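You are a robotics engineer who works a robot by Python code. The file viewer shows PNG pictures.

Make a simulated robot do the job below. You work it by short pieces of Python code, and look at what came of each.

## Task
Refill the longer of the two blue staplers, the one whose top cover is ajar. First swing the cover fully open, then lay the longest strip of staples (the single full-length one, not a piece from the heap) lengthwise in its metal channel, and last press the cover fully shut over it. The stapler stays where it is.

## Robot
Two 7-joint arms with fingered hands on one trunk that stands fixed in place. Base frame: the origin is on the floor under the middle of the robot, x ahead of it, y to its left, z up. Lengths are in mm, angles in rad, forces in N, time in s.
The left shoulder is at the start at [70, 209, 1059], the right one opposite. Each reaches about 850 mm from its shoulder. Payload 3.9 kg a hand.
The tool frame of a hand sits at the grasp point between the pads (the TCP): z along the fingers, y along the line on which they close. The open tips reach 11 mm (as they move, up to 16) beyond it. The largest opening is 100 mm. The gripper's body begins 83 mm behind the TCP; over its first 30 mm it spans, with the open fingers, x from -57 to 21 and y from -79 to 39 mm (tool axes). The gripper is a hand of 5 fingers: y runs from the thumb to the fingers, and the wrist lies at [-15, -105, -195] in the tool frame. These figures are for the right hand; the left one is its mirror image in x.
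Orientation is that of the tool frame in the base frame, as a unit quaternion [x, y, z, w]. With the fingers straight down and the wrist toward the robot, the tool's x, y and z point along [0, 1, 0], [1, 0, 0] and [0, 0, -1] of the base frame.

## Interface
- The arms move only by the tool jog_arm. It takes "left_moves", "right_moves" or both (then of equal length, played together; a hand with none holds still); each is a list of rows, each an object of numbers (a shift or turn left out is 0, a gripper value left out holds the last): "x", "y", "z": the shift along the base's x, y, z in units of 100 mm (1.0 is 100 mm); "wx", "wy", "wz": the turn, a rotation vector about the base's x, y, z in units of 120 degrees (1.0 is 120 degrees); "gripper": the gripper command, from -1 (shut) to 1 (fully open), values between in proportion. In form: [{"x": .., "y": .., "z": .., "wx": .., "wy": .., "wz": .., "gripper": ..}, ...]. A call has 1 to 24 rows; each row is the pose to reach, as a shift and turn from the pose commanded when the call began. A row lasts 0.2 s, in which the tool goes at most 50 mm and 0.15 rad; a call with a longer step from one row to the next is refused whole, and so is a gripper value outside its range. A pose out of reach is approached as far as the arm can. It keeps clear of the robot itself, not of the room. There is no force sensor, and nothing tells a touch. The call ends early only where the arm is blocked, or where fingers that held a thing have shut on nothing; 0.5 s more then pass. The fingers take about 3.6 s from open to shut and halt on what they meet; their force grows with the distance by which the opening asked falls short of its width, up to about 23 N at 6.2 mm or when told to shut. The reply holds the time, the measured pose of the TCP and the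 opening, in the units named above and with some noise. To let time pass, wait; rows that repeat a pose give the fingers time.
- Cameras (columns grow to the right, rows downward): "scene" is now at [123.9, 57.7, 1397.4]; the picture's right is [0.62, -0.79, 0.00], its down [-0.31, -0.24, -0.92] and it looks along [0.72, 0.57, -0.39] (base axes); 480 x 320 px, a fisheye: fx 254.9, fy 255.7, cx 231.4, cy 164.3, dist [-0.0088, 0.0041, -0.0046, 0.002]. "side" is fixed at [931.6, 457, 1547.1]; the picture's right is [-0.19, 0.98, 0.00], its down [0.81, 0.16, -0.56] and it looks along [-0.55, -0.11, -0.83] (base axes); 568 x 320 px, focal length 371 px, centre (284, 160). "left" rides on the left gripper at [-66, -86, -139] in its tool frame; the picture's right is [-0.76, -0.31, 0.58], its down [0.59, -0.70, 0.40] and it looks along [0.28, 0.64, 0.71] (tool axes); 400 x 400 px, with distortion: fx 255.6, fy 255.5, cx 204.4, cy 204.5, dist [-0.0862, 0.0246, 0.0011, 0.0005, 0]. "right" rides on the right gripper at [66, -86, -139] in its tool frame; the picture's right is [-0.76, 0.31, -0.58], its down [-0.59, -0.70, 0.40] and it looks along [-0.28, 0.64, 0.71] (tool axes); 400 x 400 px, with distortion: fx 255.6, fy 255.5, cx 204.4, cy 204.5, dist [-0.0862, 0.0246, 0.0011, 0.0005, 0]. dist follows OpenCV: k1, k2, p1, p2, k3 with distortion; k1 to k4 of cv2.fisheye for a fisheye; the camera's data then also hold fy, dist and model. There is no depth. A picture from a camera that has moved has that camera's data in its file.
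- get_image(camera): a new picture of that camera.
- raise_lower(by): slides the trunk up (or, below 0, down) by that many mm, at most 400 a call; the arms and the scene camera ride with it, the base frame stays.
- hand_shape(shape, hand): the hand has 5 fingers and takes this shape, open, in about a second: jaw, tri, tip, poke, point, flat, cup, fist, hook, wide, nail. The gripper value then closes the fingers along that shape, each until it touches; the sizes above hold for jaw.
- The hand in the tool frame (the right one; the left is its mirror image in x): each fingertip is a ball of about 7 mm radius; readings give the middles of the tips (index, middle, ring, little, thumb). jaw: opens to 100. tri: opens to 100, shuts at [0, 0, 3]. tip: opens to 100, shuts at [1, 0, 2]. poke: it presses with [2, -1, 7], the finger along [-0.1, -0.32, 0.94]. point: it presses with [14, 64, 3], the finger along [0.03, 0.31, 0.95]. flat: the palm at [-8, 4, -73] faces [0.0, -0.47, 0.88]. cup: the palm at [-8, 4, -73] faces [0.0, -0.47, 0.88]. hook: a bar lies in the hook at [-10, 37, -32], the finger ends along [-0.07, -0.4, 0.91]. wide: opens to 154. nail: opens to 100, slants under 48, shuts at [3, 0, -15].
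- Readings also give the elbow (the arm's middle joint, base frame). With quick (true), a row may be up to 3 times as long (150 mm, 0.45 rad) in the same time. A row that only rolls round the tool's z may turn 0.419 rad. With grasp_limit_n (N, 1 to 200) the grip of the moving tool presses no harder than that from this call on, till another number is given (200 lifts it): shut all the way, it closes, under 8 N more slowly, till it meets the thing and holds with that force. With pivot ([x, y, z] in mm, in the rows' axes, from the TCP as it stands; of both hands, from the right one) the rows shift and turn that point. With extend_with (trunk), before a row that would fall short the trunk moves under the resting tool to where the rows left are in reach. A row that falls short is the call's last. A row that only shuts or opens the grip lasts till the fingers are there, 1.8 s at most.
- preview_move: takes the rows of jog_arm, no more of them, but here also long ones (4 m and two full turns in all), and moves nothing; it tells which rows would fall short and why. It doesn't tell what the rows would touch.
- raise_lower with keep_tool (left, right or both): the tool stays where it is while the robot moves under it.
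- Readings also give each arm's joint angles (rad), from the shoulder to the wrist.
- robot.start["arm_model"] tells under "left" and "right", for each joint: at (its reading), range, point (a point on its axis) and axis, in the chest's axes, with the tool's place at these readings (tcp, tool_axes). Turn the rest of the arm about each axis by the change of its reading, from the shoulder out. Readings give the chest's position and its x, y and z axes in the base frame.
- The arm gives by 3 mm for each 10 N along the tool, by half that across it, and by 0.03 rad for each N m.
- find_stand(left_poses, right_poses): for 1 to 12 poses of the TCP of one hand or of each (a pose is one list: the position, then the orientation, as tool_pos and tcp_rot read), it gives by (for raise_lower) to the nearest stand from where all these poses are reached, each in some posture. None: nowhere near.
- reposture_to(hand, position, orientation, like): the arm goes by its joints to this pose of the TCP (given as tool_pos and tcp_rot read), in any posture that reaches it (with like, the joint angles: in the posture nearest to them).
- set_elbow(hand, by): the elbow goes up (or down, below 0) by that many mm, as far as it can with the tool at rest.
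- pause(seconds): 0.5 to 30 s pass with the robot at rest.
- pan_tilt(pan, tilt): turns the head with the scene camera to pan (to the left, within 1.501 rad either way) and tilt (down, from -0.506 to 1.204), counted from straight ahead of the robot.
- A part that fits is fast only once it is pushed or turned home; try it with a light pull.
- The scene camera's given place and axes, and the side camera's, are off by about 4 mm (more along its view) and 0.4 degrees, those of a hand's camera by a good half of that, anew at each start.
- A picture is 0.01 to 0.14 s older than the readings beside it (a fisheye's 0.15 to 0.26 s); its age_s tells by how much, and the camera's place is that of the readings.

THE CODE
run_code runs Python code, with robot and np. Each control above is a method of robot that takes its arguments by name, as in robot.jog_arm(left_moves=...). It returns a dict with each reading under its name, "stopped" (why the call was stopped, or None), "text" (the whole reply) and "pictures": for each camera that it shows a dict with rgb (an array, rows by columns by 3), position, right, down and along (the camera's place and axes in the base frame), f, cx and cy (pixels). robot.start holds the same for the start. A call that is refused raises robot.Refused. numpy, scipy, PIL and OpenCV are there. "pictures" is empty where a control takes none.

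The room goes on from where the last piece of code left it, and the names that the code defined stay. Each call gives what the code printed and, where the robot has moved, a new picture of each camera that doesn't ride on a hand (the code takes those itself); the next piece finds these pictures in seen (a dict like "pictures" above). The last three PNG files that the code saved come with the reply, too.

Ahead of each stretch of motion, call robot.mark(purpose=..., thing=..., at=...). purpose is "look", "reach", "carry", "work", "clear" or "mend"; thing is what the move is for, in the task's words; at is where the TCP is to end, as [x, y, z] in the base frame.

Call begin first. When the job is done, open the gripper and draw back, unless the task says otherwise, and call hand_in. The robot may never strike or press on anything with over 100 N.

Request:
begin()

```text
The code runs in /workdir/runs/start0.
t: 0.0
left_tool_pos: [326.7, 493.7, 1020.8]
left_tcp_rot: [0.462, 0.887, 0.0, 0.0]
left_opening: 99.8
left_shape: jaw
left_fingertips: [[-5.9, 55.3, -0.1], [11.0, 56.8, 3.2], [28.2, 58.1, 0.0], [42.8, 53.9, -21.2], [0.1, -57.9, 3.3]]
left_joint angles: [2.854, -0.365, -1.208, 2.25, -2.307, 0.909, 1.754]
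left_elbow: [160.6, 132.2, 1325.8]
right_tool_pos: [416.2, 120.2, 1028.5]
right_tcp_rot: [0.463, 0.887, 0.0, 0.0]
right_opening: 99.9
right_shape: jaw
right_fingertips: [[6.2, 55.0, -0.7], [-10.5, 56.3, 4.6], [-28.0, 56.7, -0.2], [-43.1, 53.9, -20.6], [0.0, -57.7, 2.7]]
right_joint angles: [2.759, 0.202, 1.014, 1.936, 1.97, 0.803, -2.512]
right_elbow: [194.9, -245.9, 1320.1]
trunk travel left (down, up): [-701.0, 139.0]
chest position: [0.2, 0.1, 1059.5]
chest axes: [[1.0, 0.0, 0.0], [0.0, 1.0, 0.0], [0.0, 0.0, 1.0]]
head pan, tilt: [0.663, 0.405]
at 0 s; pictures: scene, side
```

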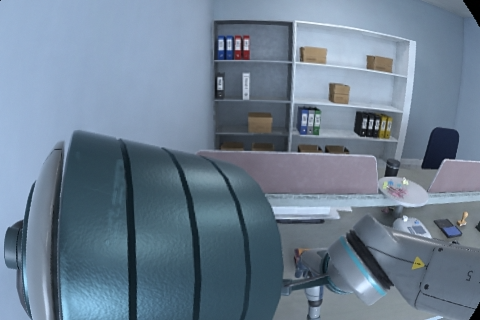

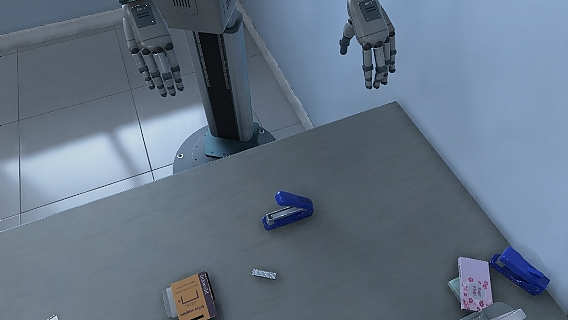

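```python
from PIL import Image
import cv2
print(robot.start.keys())
print(robot.start['arm_model'])
def grab(cam):
    r=robot.get_image(camera=cam)
    return r['pictures'][cam]
P={c:grab(c) for c in ['scene','side','left','right']}
for c in P: print(c,{k:v for k,v in P[c].items() if k!='rgb'})
def save(img,name,s=2,box=None):
    im=Image.fromarray(np.asarray(img).astype(np.uint8))
    if box: im=im.crop(box)
    im=im.resize((int(im.width*s),int(im.height*s)),Image.BICUBIC); im.save(name)
save(P['side']['rgb'],'side.png',2.5)
save(P['left']['rgb'],'left.png',2)
save(P['right']['rgb'],'right.png',2)
```

```text
dict_keys(['stopped', 'text', 't', 'left_tool_pos', 'left_tcp_rot', 'left_opening', 'left_shape', 'left_fingertips', 'left_joint angles', 'left_elbow', 'right_tool_pos', 'right_tcp_rot', 'right_opening', 'right_shape', 'right_fingertips', 'right_joint angles', 'right_elbow', 'trunk travel left (down, up)', 'chest position', 'chest axes', 'head pan, tilt', 'pictures', 'arm_model'])
{'left': {'at': [2.85326, -0.36408, -1.20707, 2.24973, -2.30663, 0.90949, 1.75388], 'range': [[-1.15192, 2.96706], [-0.40143, 2.56563], [-2.56563, 2.56563], [0.03491, 2.51327], [-2.86234, 2.86234], [-2.86234, 2.86234], [-3.00197, 3.00197]], 'point': [[70.0, 139.5, 0.0], [70.0, 208.7, 0.0], [93.0, 178.0, 77.4], [159.5, 132.1, 264.6], [192.3, 237.5, 247.0], [231.8, 444.4, 157.0], [258.9, 463.4, 113.1]], 'axis': [[0.0, -1.0, 0.0], [-0.9587, 0.0, 0.2844], [-0.2658, 0.356, -0.8959], [-0.8599, 0.3325, 0.3872], [-0.1723, -0.9032, 0.393], [-0.8944, -0.4326, -0.1137], [-0.4937, -0.3453, 0.7982]], 'slides': [False, False, False, False, False, False, False], 'tcp': [326.7, 492.5, -37.9], 'tool_axes': [[-0.5728, 0.8197, 0.0003], [0.8197, 0.5728, 0.0008], [0.0005, 0.0007, -1.0]]}, 'right': {'at':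 [2.75971, 0.20333, 1.01386, 1.93557, 1.96995, 0.80233, -2.51101], 'range': [[-1.15192, 2.96706], [-0.40143, 2.56563], [-2.56563, 2.56563], [0.03491, 2.51327], [-2.86234, 2.86234], [-2.86234, 2.86234], [-3.00197, 3.00197]], 'point': [[70.0, -139.5, 0.0], [70.0, -208.8, 0.0], [101.5, -226.2, 78.6], [191.6, -242.3, 260.7], [249.4, -147.6, 246.7], [338.2, 46.8, 164.3], [365.4, 65.8, 120.4]], 'axis': [[0.0, -1.0, 0.0], [0.9279, 0.0, -0.3727], [0.3651, -0.2019, 0.9088], [-0.7479, 0.5177, 0.4154], [0.3877, 0.8487, -0.3597], [-0.4877, 0.5126, -0.7067], [0.4937, 0.3449, -0.7983]], 'slides': [False, False, False, False, False, False, False], 'tcp': [416.0, 119.5, -30.6], 'tool_axes': [[-0.5726, 0.8198, 0.0001], [0.8198, 0.5726, 0.0006], [0.0004, 0.0004, -1.0]]}}
scene {'position': array([ 123.9,   57.7, 1397.4]), 'right': array([ 0.6158, -0.7879,  0.    ]), 'down': array([-0.3108, -0.2429, -0.9189]), 'along': array([ 0.724 ,  0.5659, -0.3945]), 'f': 254.9, 'cx': 231.4, 'cy': 164.3, 'fy': 255.7, 'dist': array([-0.0088,  0.0041, -0.0046,  0.002 ]), 'model': 'fisheye', 'age_s': 0.168}
side {'position': array([ 931.6,  457. , 1547.1]), 'right': array([-0.1918,  0.9814,  0.    ]), 'down': array([ 0.8124,  0.1588, -0.5611]), 'along': array([-0.5507, -0.1076, -0.8277]), 'f': 370.9, 'cx': 284.0, 'cy': 160.0, 'age_s': 0.03}
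left {'position': array([ 294.2,  389. , 1160.5]), 'right': array([ 0.1822, -0.7957, -0.5777]), 'down': array([-0.9136,  0.0802, -0.3986]), 'along': array([ 0.3635,  0.6003, -0.7123]), 'f': 255.6, 'cx': 204.4, 'cy': 204.5, 'fy': 255.5, 'dist': array([-0.0862,  0.0246,  0.0011,  0.0005,  0.    ]), 'model': 'radial', 'age_s': 0.042}
right {'position': array([ 307.8,  124.7, 1167.3]), 'right': array([ 0.6843, -0.4462,  0.5768]), 'down': array([-0.2405, -0.8848, -0.3991]), 'along': array([ 0.6885,  0.1344, -0.7128]), 'f': 255.6, 'cx': 204.4, 'cy': 204.5, 'fy': 255.5, 'dist': array([-0.0862,  0.0246,  0.0011,  0.0005,  0.    ]), 'model': 'radial', 'age_s': 0.056}
at 0 s; pictures: side.png, left.png, right.png
```

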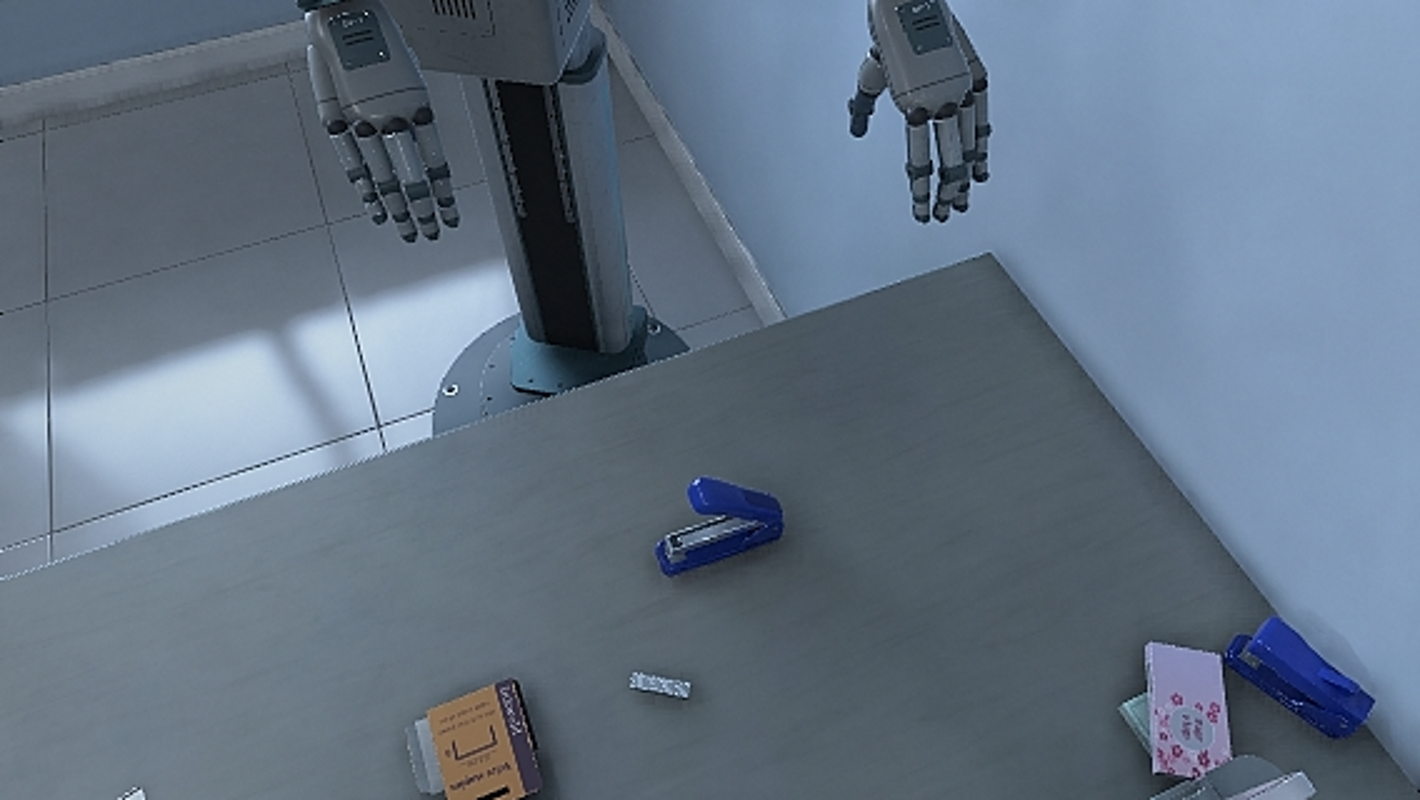

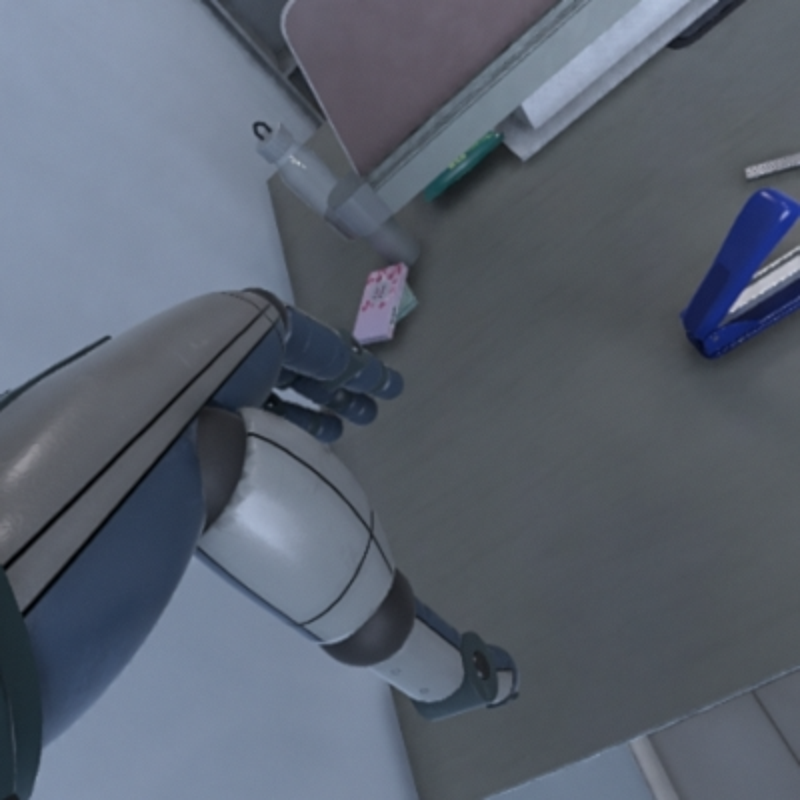

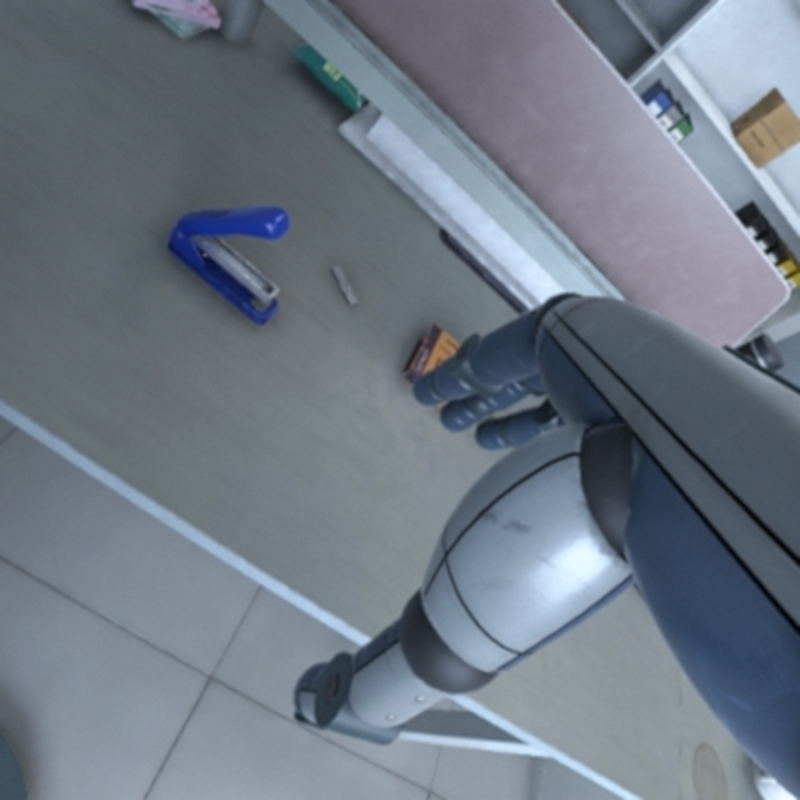

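```python
from scipy.spatial.transform import Rotation as Rot
def Kof(p): return np.array([[p['f'],0,p['cx']],[0,p.get('fy',p['f']),p['cy']],[0,0,1.]])
def Rof(p): return np.stack([p['right'],p['down'],p['along']],1)
def ray(p,u,v):
    K=Kof(p); pt=np.array([[[u,v]]],float)
    if p.get('model')=='fisheye': n=cv2.fisheye.undistortPoints(pt,K,np.array(p['dist'],float))[0,0]
    elif 'dist' in p: n=cv2.undistortPointsIter(pt,K,np.array(p['dist'],float),None,None,(3,50,1e-9))[0,0]
    else: n=np.array([(u-p['cx'])/p['f'],(v-p['cy'])/p['f']])
    d=Rof(p)@np.array([n[0],n[1],1]); return np.array(p['position'],float),d/np.linalg.norm(d)
def proj(p,X):
    X=np.atleast_2d(np.array(X,float)); C=(X-p['position'])@Rof(p); K=Kof(p)
    if p.get('model')=='fisheye': return cv2.fisheye.projectPoints(C[:,None,:].copy(),np.zeros(3),np.zeros(3),K,np.array(p['dist'],float))[0][:,0]
    return cv2.projectPoints(C,np.zeros(3),np.zeros(3),K,np.array(p.get('dist',np.zeros(5)),float))[0][:,0]
def tri(obs):
    A=np.zeros((3,3));b=np.zeros(3);rs=[]
    for p,u,v in obs:
        o,d=ray(p,u,v);M=np.eye(3)-np.outer(d,d);A+=M;b+=M@o;rs.append((o,M))
    X=np.linalg.solve(A,b); return X.round(1),[round(float(np.linalg.norm(M@(X-o))),1) for o,M in rs]
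def onz(p,u,v,z):
    o,d=ray(p,u,v); return (o+d*(z-o[2])/d[2]).round(1)
def avg(cam,n=6):
    ps=[grab(cam) for _ in range(n)]
    q=dict(ps[-1]); q['rgb']=np.mean([p['rgb'].astype(float) for p in ps],0)
    for k in ['position','right','down','along']: q[k]=np.mean([p[k] for p in ps],0)
    return q
from PIL import ImageDraw
def zoom(p,box,name,s=8,pts=None,gamma=0.8,lines=None,step=10):
    a=np.clip(np.asarray(p['rgb'],float)/255,0,1)**gamma*255
    im=Image.fromarray(a.astype(np.uint8)).crop(box); im=im.resize((int(im.width*s),int(im.height*s)),Image.BICUBIC)
    d=ImageDraw.Draw(im)
    T=lambda u,v:((u-box[0]+.5)*s,(v-box[1]+.5)*s)
    for u in range((box[0]//step+1)*step,box[2],step):
        x=T(u,0)[0]; d.line([(x,0),(x,8)],fill='yellow'); d.text((x+2,8),str(u),fill='yellow')
    for v in range((box[1]//step+1)*step,box[3],step):
        y=T(0,v)[1]; d.line([(0,y),(8,y)],fill='yellow'); d.text((10,y-5),str(v),fill='yellow')
    if pts is not None:
        for u,v in proj(p,pts):
            x,y=T(u,v); d.ellipse([x-2,y-2,x+2,y+2],fill='red')
    if lines is not None:
        for L in lines:
            d.line([T(u,v) for u,v in proj(p,L)],fill='red')
    if name: im.save(name)
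    return im
P0={c:avg(c) for c in ['side','left','right']}
zoom(P0['side'],(235,180,335,290),'a.png',9)
zoom(P0['right'],(75,90,195,175),'b.png',9)
zoom(P0['left'],(320,60,400,190),'c.png',8)
```

```text
at 0 s; pictures: a.png, b.png, c.png
```

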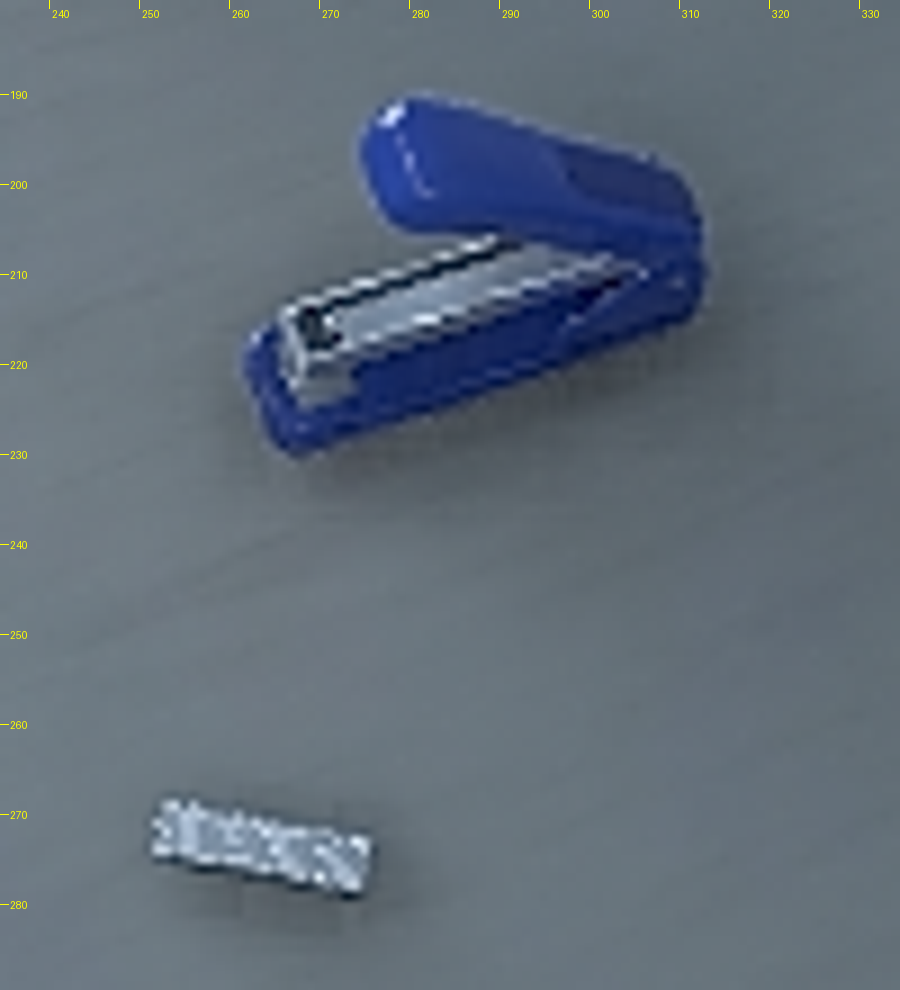

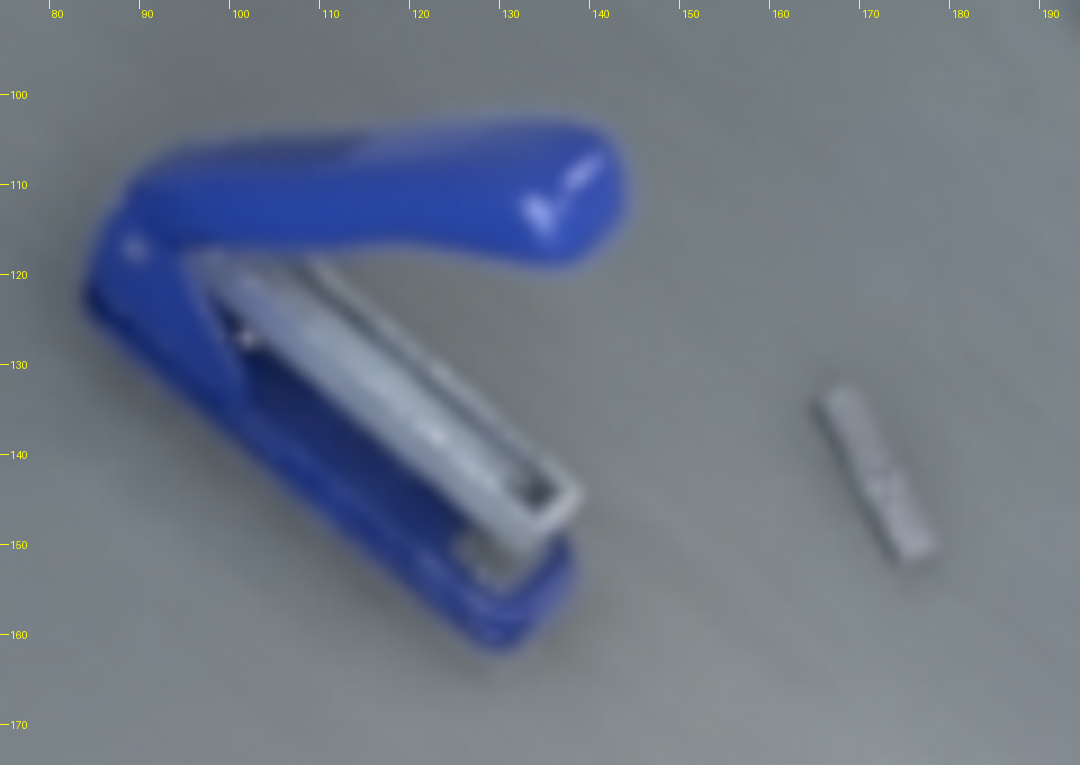

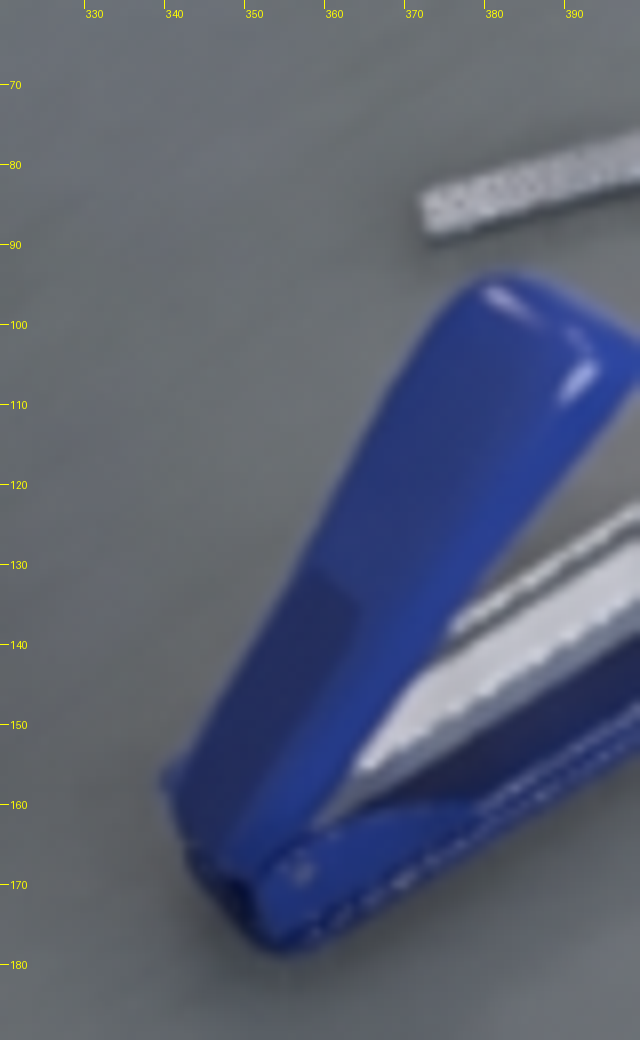

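```python
S,L,R=P0['side'],P0['left'],P0['right']
print('strip +y',tri([(S,275,275.3),(R,167.3,133.2),(L,372.3,86)]))
print('strip +y LR',tri([(R,167.3,133.2),(L,372.3,86)]))
print('strip -y',tri([(S,252,271.2),(R,177,151)]))
print('hinge pin near',tri([(R,89.5,117),(L,357,168)]))
print('chan front near top',tri([(S,266,214.2),(R,134,148.6)]))
print('chan front far top',tri([(S,268.5,220.3),(R,139,144.2)]))
print('cover tip',tri([(S,279,196),(R,139,110),(L,389,101)]))
print('pad corner near', tri([(S,294,195),(R,112,108),(L,364.5,136)]))
print('pad corner far', tri([(S,298,200),(R,116.5,104.5),(L,358.5,130)]))
zoom(S,(0,200,284,320),'a.png',5,step=20)
zoom(S,(400,200,568,320),'b.png',6,step=20)
zoom(avg('scene'),(240,140,480,320),'c.png',5,step=20)
```

```text
strip +y (array([701. , 393.2, 759.6]), [0.6, 1.9, 2.0])
strip +y LR (array([702.1, 393.9, 758.3]), [1.9, 1.9])
strip -y (array([701.4, 342.7, 758.6]), [0.2, 0.2])
hinge pin near (array([520.5, 425.7, 781.9]), [2.5, 2.5])
chan front near top (array([576.9, 346.4, 784. ]), [0.2, 0.2])
chan front far top (array([591.3, 354.9, 785. ]), [0.3, 0.3])
cover tip (array([566.5, 376. , 860.9]), [1.0, 0.4, 1.0])
pad corner near (array([541.1, 406.3, 830.2]), [3.2, 2.2, 3.6])
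pad corner far (array([552.5, 414.7, 830.7]), [0.8, 2.2, 2.6])
at 0 s; pictures: a.png, b.png, c.png
```

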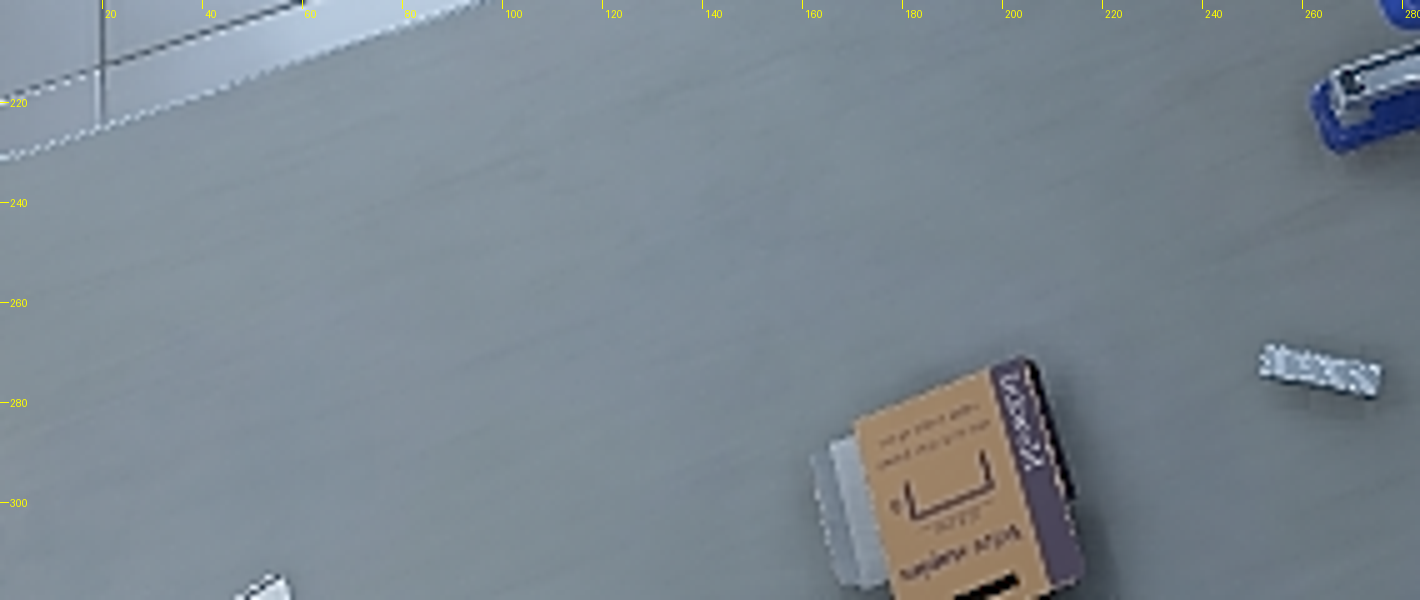

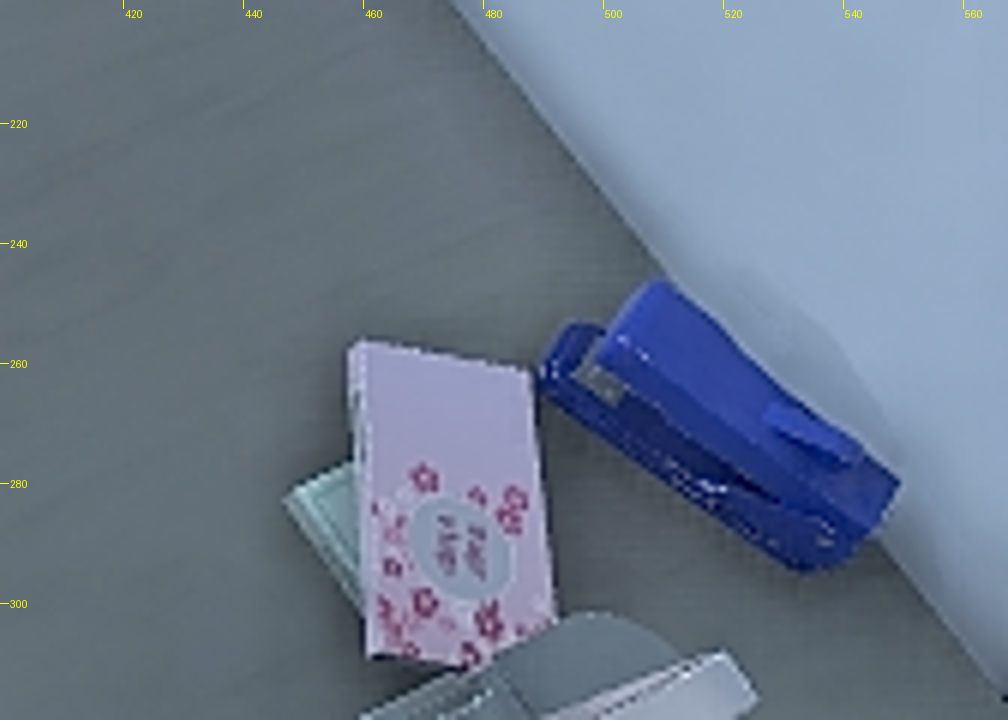

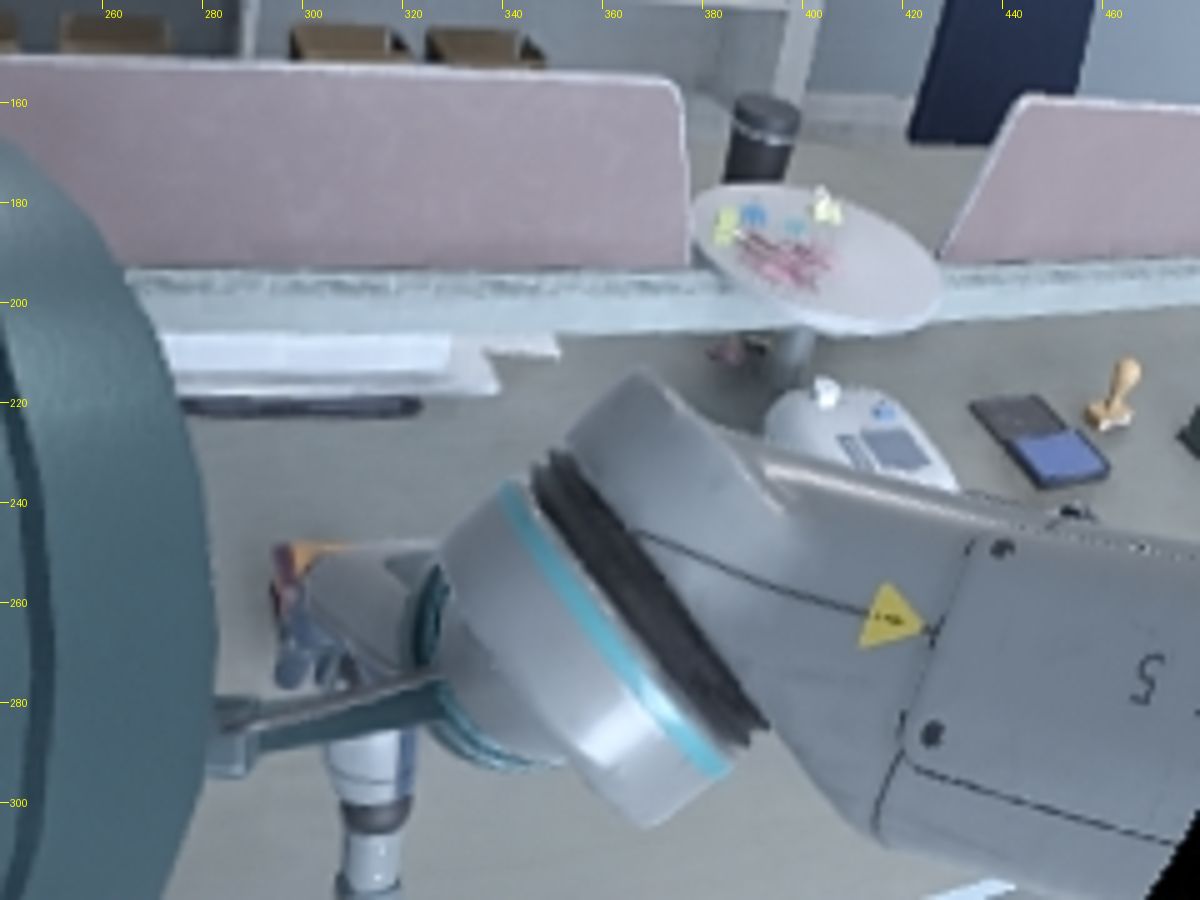

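```python
r=robot.get_image(camera='left'); print(r.keys()); print(r['text'])
print('other stapler',onz(S,492,258,760),onz(S,539,290,760))
print('ours',onz(S,263.5,223.5,760),onz(S,311,207,760))
print('desk corner',onz(S,396,101,753),onz(S,0,231,753),onz(S,568,317,753))
print('box',onz(S,205,271,775),onz(S,216,316,775),onz(S,170,284,775))
AM=robot.start['arm_model']
def fk(hand,q,chest=np.array([0,0,1059.5])):
    m=AM[hand]; Rm=np.eye(3); t=np.zeros(3); pts=[]
    for i in range(7):
        p=np.array(m['point'][i]);a=np.array(m['axis'][i]);a=a/np.linalg.norm(a)
        pts.append(Rm@p+t+chest)
        Ri=Rot.from_rotvec(a*(q[i]-m['at'][i])).as_matrix()
        t=t+Rm@(p-Ri@p);Rm=Rm@Ri
    return Rm@np.array(m['tcp'])+t+chest, Rm@np.array(m['tool_axes']).T, np.array(pts)
print(fk('left',robot.start['left_joint angles']))
ps=[grab('left') for _ in range(8)]
print(np.array([p['position'] for p in ps]).std(0),np.array([p['along'] for p in ps]).std(0))
```

```text
dict_keys(['stopped', 'text', 'taken', 'pictures'])
taken
other stapler [573.8 847.9 760. ] [625.9 935.5 760. ]
ours [589.9 342.3 760. ] [527.3 443.  760. ]
desk corner [138.1 632.8 753. ] [ 720.7 -246.7  753. ] [667.9 987.1 753. ]
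box [724.8 248.3 775. ] [805.4 296.8 775. ] [764.2 186.2 775. ]
(array([ 326.4146206 ,  492.72330789, 1022.07007078]), array([[-5.73359842e-01,  8.19308082e-01,  9.76057261e-04],
       [ 8.19307786e-01,  5.73357655e-01,  2.03982188e-03],
       [ 1.12422237e-03,  1.95843338e-03, -9.99997813e-01]]), array([[  70.        ,  139.5       , 1059.5       ],
       [  70.        ,  208.7       , 1059.5       ],
       [  92.93469542,  177.92572758, 1136.88988243],
       [ 159.26039996,  131.852353  , 1324.10912576],
       [ 192.00632562,  237.2902413 , 1306.63583006],
       [ 231.45463069,  444.29753123, 1216.86014768],
       [ 258.56256406,  463.37481145, 1172.99857763]]))
[0. 0. 0.] [5.55111512e-17 0.00000000e+00 0.00000000e+00]
at 0 s; pictures: none, as the robot has not moved
```

```python
def ang(a,b): d=np.array(b)-np.array(a); return round(float(np.degrees(np.arctan2(d[1],d[0]))),1)
for nm,p,u,v,z in [('R far',R,(109,118.5),(139,144.2),785),('S near',S,(289,205.7),(266,214.2),785),('S far',S,(303,208.8),(268.5,220.3),785),('L far',L,(376,138),(399,123),785),('R base',R,(84,124),(126,159.5),755),('S base',S,(311,215),(270,230),755),('L base',L,(358,178.5),(399,152),755)]:
    A,B=onz(p,*u,z),onz(p,*v,z); print(nm,A,B,ang(A,B))
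def frame(yaw):
    y=np.radians(yaw); return np.array([np.cos(y),np.sin(y),0]),np.array([-np.sin(y),np.cos(y),0])
Z=np.array([0,0,1.])
def onplane(p,u,v,X0,n):
    o,d=ray(p,u,v); return o+d*((X0-o)@n)/(d@n)
def ortho(p,X0,ex,ey,xr,yr,s=8,name=None,gamma=0.8,grid=10,marks=None):
    xs=np.arange(xr[0],xr[1],1/s); ys=np.arange(yr[1],yr[0],-1/s)
    G=X0+xs[None,:,None]*ex+ys[:,None,None]*ey
    uv=proj(p,G.reshape(-1,3)).reshape(len(ys),len(xs),2).astype(np.float32)
    a=cv2.remap(np.asarray(p['rgb'],np.float32),uv[...,0],uv[...,1],cv2.INTER_CUBIC)
    if name is None: return a,xs,ys
    im=Image.fromarray((np.clip(a/255,0,1)**gamma*255).astype(np.uint8)); d=ImageDraw.Draw(im)
    for x in range(int(np.ceil(xr[0]/grid))*grid,int(xr[1]),grid):
        X=(x-xr[0])*s; d.text((X+2,2),str(x),fill='yellow')
        for y in range(int(np.ceil(yr[0]/grid))*grid,int(yr[1]),grid):
            Y=(yr[1]-y)*s; d.line([(X-2,Y),(X+2,Y)],fill='yellow'); d.line([(X,Y-2),(X,Y+2)],fill='yellow')
    for y in range(int(np.ceil(yr[0]/grid))*grid,int(yr[1]),grid): d.text((2,(yr[1]-y)*s),str(y),fill='yellow')
    for m in (marks or []):
        d.line([((x-xr[0])*s,(yr[1]-y)*s) for x,y in m],fill='red')
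    if name: im.save(name)
    return im
H=np.array([531,433,782.]); e,a=frame(-57)
ortho(R,H-12*a,e,Z,(-30,125),(-40,100),7,'a.png')
ortho(L,H-12*a,e,Z,(-30,125),(-40,100),7,'b.png')
ortho(S,H+12*a,e,Z,(-30,125),(-40,100),7,'c.png')
```

```text
R far [552.9 417.7 785. ] [591.4 354.6 785. ] -58.6
S near [546.5 393.4 785. ] [577.5 346.4 785. ] -56.6
S far [548.1 426.2 785. ] [591.1 355.2 785. ] -58.8
L far [569.6 397.2 785. ] [589.  365.6 785. ] -58.5
R base [515.6 429.4 755. ] [568.6 341.  755. ] -59.1
S base [545.3 446.  755. ] [600.6 359.7 755. ] -57.3
L base [520.  428.1 755. ] [557.8 369.4 755. ] -57.2
at 0 s; pictures: a.png, b.png, c.png
```

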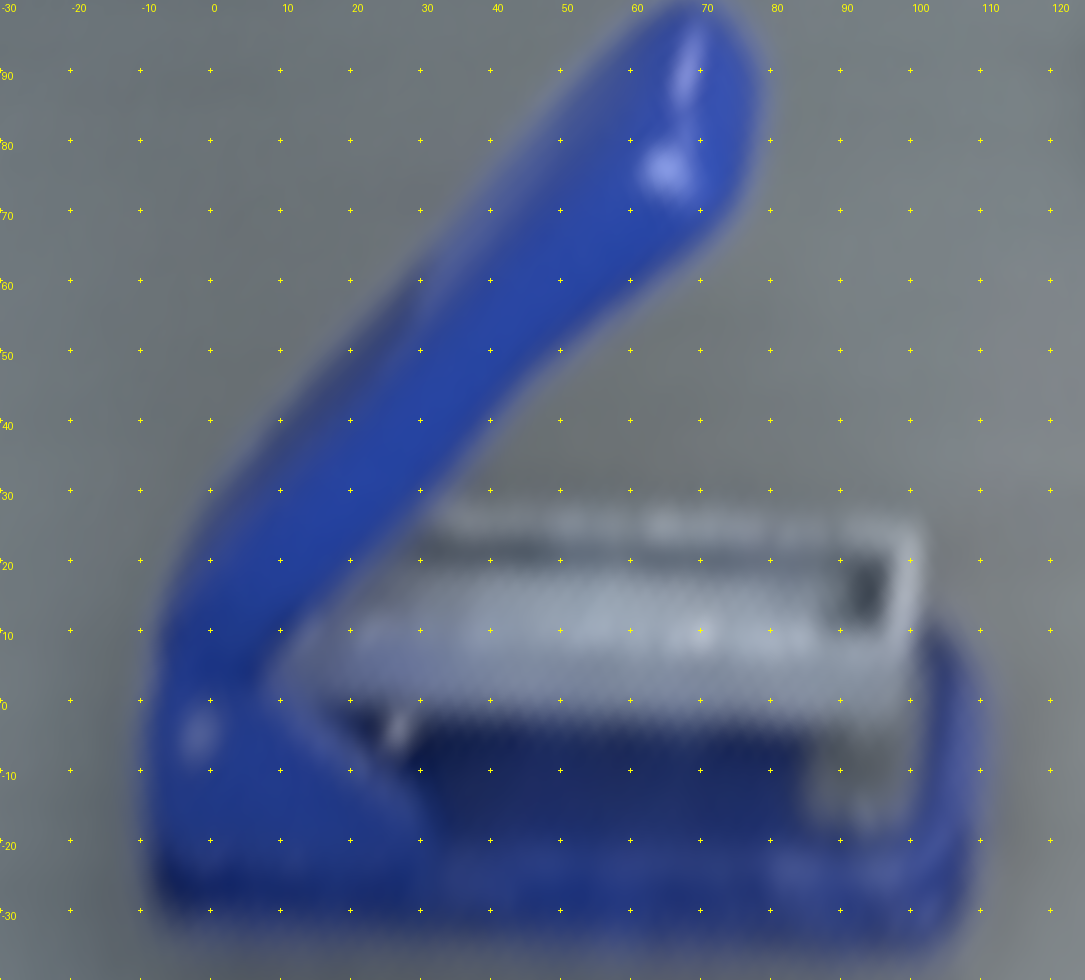

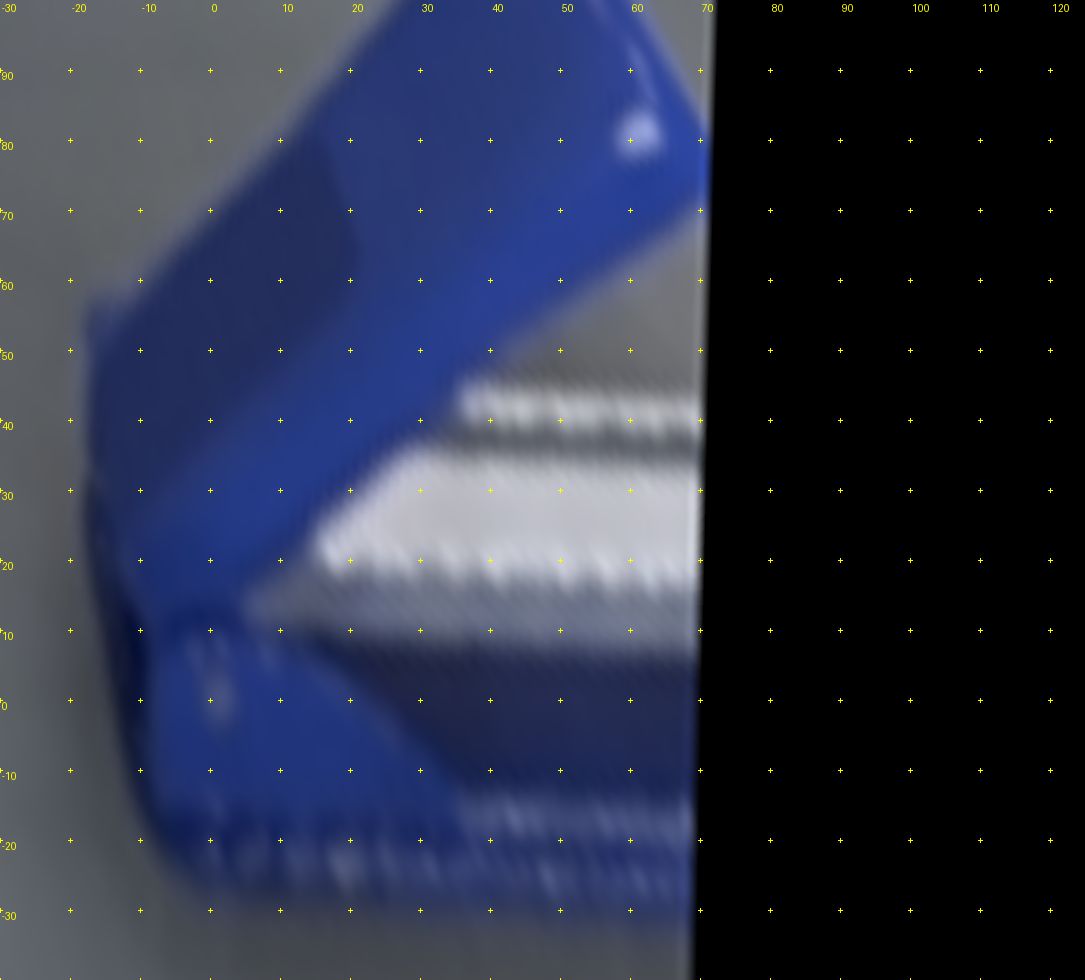

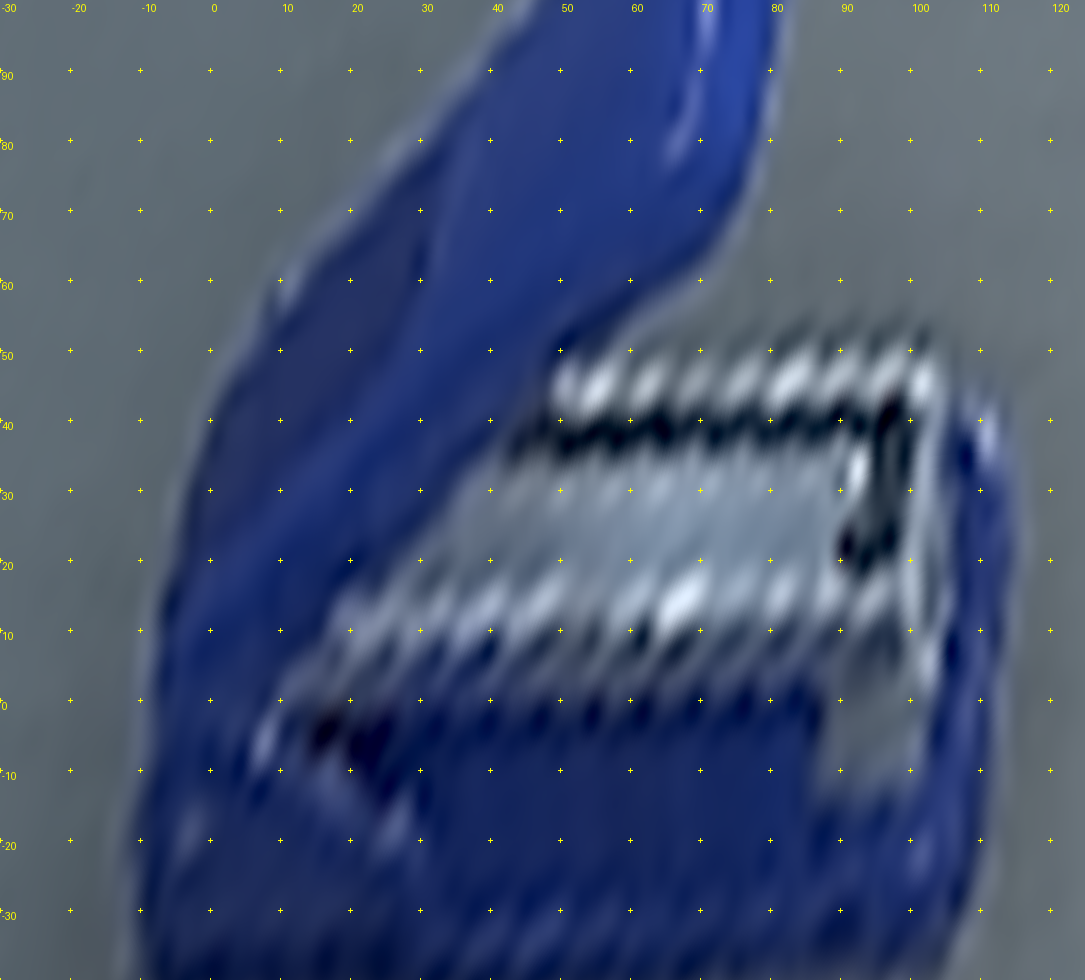

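```python
robot.mark(purpose='reach',thing='cover of the longer blue stapler',at=[566,377,850])
r=robot.hand_shape(shape='nail',hand='left'); print(r['text'])
L1=avg('left',3); save(L1['rgb'],'a.png',2.5)
zoom(avg('side',3),(320,0,420,100),'b.png',8)
```

```text
t: 0.9
left_tool_pos: [326.6, 493.7, 1020.9]
left_tcp_rot: [0.461, 0.887, 0.001, 0.001]
left_opening: 99.8
left_shape: nail
left_fingertips: [[-1.1, 55.5, 0.5], [9.5, -11.5, -30.1], [23.9, -14.8, -34.9], [35.8, -13.5, -40.7], [0.1, -57.9, 3.3]]
left_joint angles: [2.854, -0.365, -1.208, 2.25, -2.307, 0.909, 1.754]
left_elbow: [160.6, 132.2, 1325.8]
right_tool_pos: [416.1, 120.2, 1028.5]
right_tcp_rot: [0.463, 0.887, 0.0, 0.0]
right_opening: 99.9
right_shape: jaw
right_fingertips: [[6.2, 55.0, -0.7], [-10.5, 56.3, 4.6], [-28.0, 56.7, -0.2], [-43.1, 53.9, -20.6], [0.0, -57.7, 2.7]]
right_joint angles: [2.759, 0.202, 1.014, 1.936, 1.97, 0.803, -2.512]
right_elbow: [194.9, -245.9, 1320.1]
trunk travel left (down, up): [-701.0, 139.0]
chest position: [0.2, 0.1, 1059.5]
chest axes: [[1.0, 0.0, 0.0], [0.0, 1.0, 0.0], [0.0, 0.0, 1.0]]
head pan, tilt: [0.663, 0.405]
at 1 s; pictures: scene, side, a.png, b.png
```

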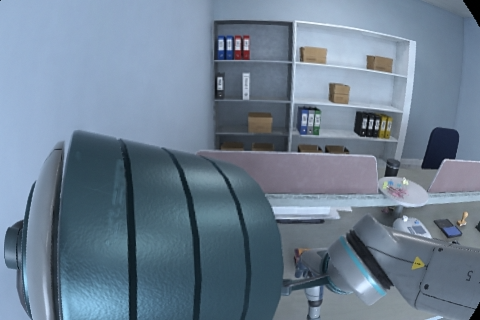

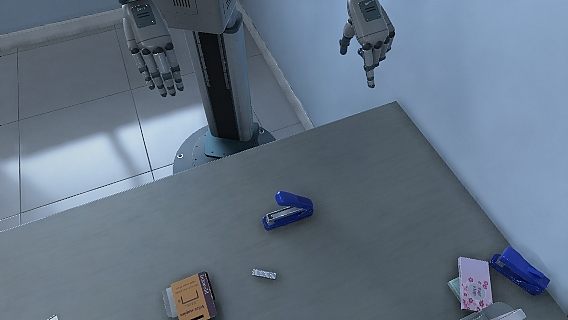

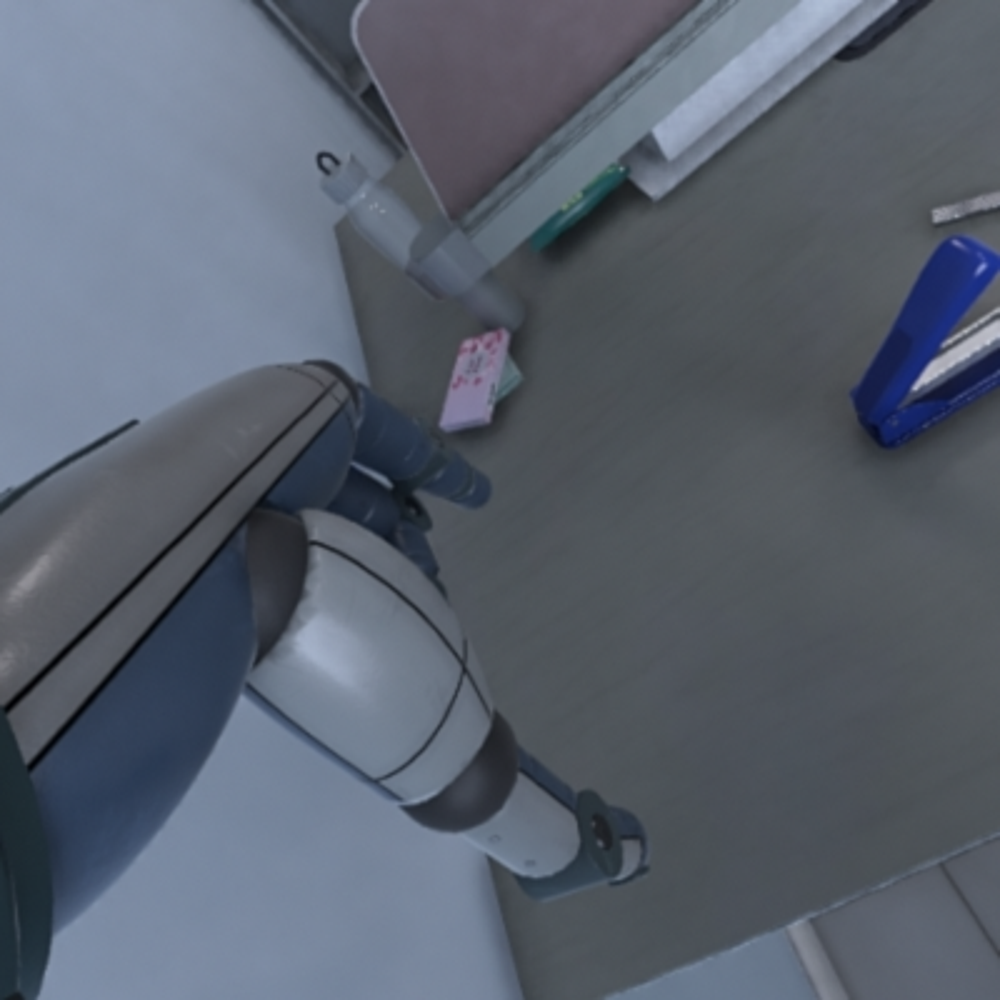

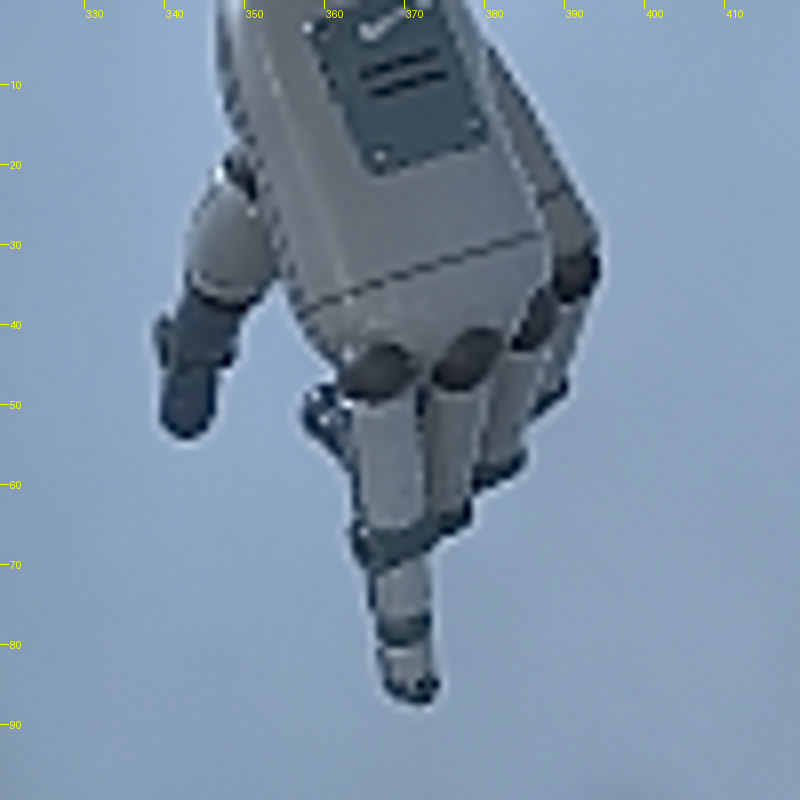

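```python
S1=avg('side',3)
def pose(r,h='left'): return np.array(r[h+'_tool_pos'],float),Rot.from_quat(r[h+'_tcp_rot'])
p0,R0=pose(r)
tt=lambda X:R0.inv().apply(X-p0).round(1)
for nm,s_,l_ in [('idx tip',(370.5,83.5),(189.5,196.5)),('idx DIP',(370,77.5),(183,191)),('idx PIP',(368,67),(172,183)),('idx MCP',(366,45),(135,156)),('mid PIP',(375,62.5),(163,204)),('thumb tip',(342.5,51),(249,423/1.25))]:
    X,res=tri([(S1,*s_),(L1,*l_)]); print(nm,tt(X),res)
zoom(L1,(120,140,280,370),'a.png',5,pts=[p0+R0.apply(f) for f in r['left_fingertips']],step=20,gamma=0.6)
def Rdown(yaw): 
    return Rot.from_euler('z',yaw,degrees=True)*Rot.from_matrix(np.array([[0,1,0],[1,0,0],[0,0,-1.]]).T)
CMD={'left':[np.array([326.65,493.7,1020.85]),Rdown(34.97)],'right':[np.array([416.15,120.2,1028.5]),Rdown(34.9)]}
print(CMD['left'][1].as_quat())
def rows_of(poses,h='left'):
    pc,Rc=CMD[h]; out=[]
    for P_ in poses:
        p,Rr=P_[0],P_[1]; d=(np.array(p)-pc)/100; w=(Rr*Rc.inv()).as_rotvec()/np.radians(120)
        row=dict(x=float(d[0]),y=float(d[1]),z=float(d[2]),wx=float(w[0]),wy=float(w[1]),wz=float(w[2]))
        if len(P_)>2 and P_[2] is not None: row['gripper']=float(P_[2])
        out.append(row)
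    return out
LAST={}
def brief(r,h='left'):
    print('t',r['t'],'stopped',r['stopped']); p,Rr=pose(r,h)
    print(h,'pos',p,'err',(p-CMD[h][0]).round(1),'rot err deg',np.degrees((Rr*CMD[h][1].inv()).as_rotvec()).round(2),'open',r[h+'_opening'])
    print('tips',r[h+'_fingertips']); print('q',r[h+'_joint angles'],'elbow',r[h+'_elbow'],'chest',r['chest position'])
def go(poses,h='left',**kw):
    r=robot.jog_arm(**{h+'_moves':rows_of(poses,h)},**kw)
    if r['stopped'] is None: CMD[h]=[np.array(poses[-1][0],float),poses[-1][1]]
    else: print(r['text'])
    LAST['r']=r; brief(r,h); return r
def prev(poses,h='left'): print(robot.preview_move(**{h+'_moves':rows_of(poses,h)})['text'])
def ease(n): 
    s=np.arange(1,n+1)/n; return (1-np.cos(np.pi*s))/2
def slerp(Ra,Rb,s): return Rot.from_rotvec((Rb*Ra.inv()).as_rotvec()*s)*Ra
from math import comb
def bez(ctrl,Rb,n,g=None,h='left',start=None):
    pa,Ra=start or CMD[h]; C=[pa]+[np.array(c,float) for c in ctrl]; m=len(C)-1
    return [(sum(comb(m,i)*s**i*(1-s)**(m-i)*C[i] for i in range(m+1)),slerp(Ra,Rb,s),g) for s in ease(n)]
e,a=frame(-58); H=np.array([532.5,434.5,780.])
IDX=np.array([-1.1,55.5,0.5])
def Rt(yaw,tilt): return Rot.from_rotvec(a*np.radians(tilt))*Rdown(yaw)
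def arc(th,rad,yaw,tilt,lat=0):
    Rr=Rt(yaw,tilt); X=H+rad*(np.cos(np.radians(th))*e+np.sin(np.radians(th))*Z)+lat*a
    return (X-Rr.apply(IDX),Rr)
print(Rt(10,30).apply([0,0,1])@e)
prev([arc(35,135,12,28),arc(35,92,12,28)]+[arc(t,92,12,28-(t-35)*0.3) for t in range(50,171,20)])
```

```text
idx tip [-3.5 53.2 -3.4] [0.7, 0.7]
idx DIP [ -5.6  49.3 -16.4] [1.2, 1.2]
idx PIP [ -9.5  40.4 -36.8] [1.6, 1.6]
idx MCP [-15.6  26.5 -78.7] [2.9, 2.9]
mid PIP [  7.2  34.6 -34.6] [4.8, 4.8]
thumb tip [ -3.8 -58.   -0.4] [0.3, 0.3]
[0.46198082 0.88688992 0.         0.        ]
-0.5
left hand would fall short: row 1, 2 (row 1: the arm would meet the robot's body; short by 154.0 mm and 0.314 rad; another posture of the arm reaches the last pose; with extend_with the robot looks for a place from which the rows are in reach)
left fingertips at the last pose, as now bent (base frame): [[484.0, 510.0, 797.0], [414.0, 511.0, 819.0], [407.0, 526.0, 821.0], [405.0, 538.0, 825.0], [374.0, 486.0, 785.0]]
at 1 s; pictures: scene, side, a.png
```

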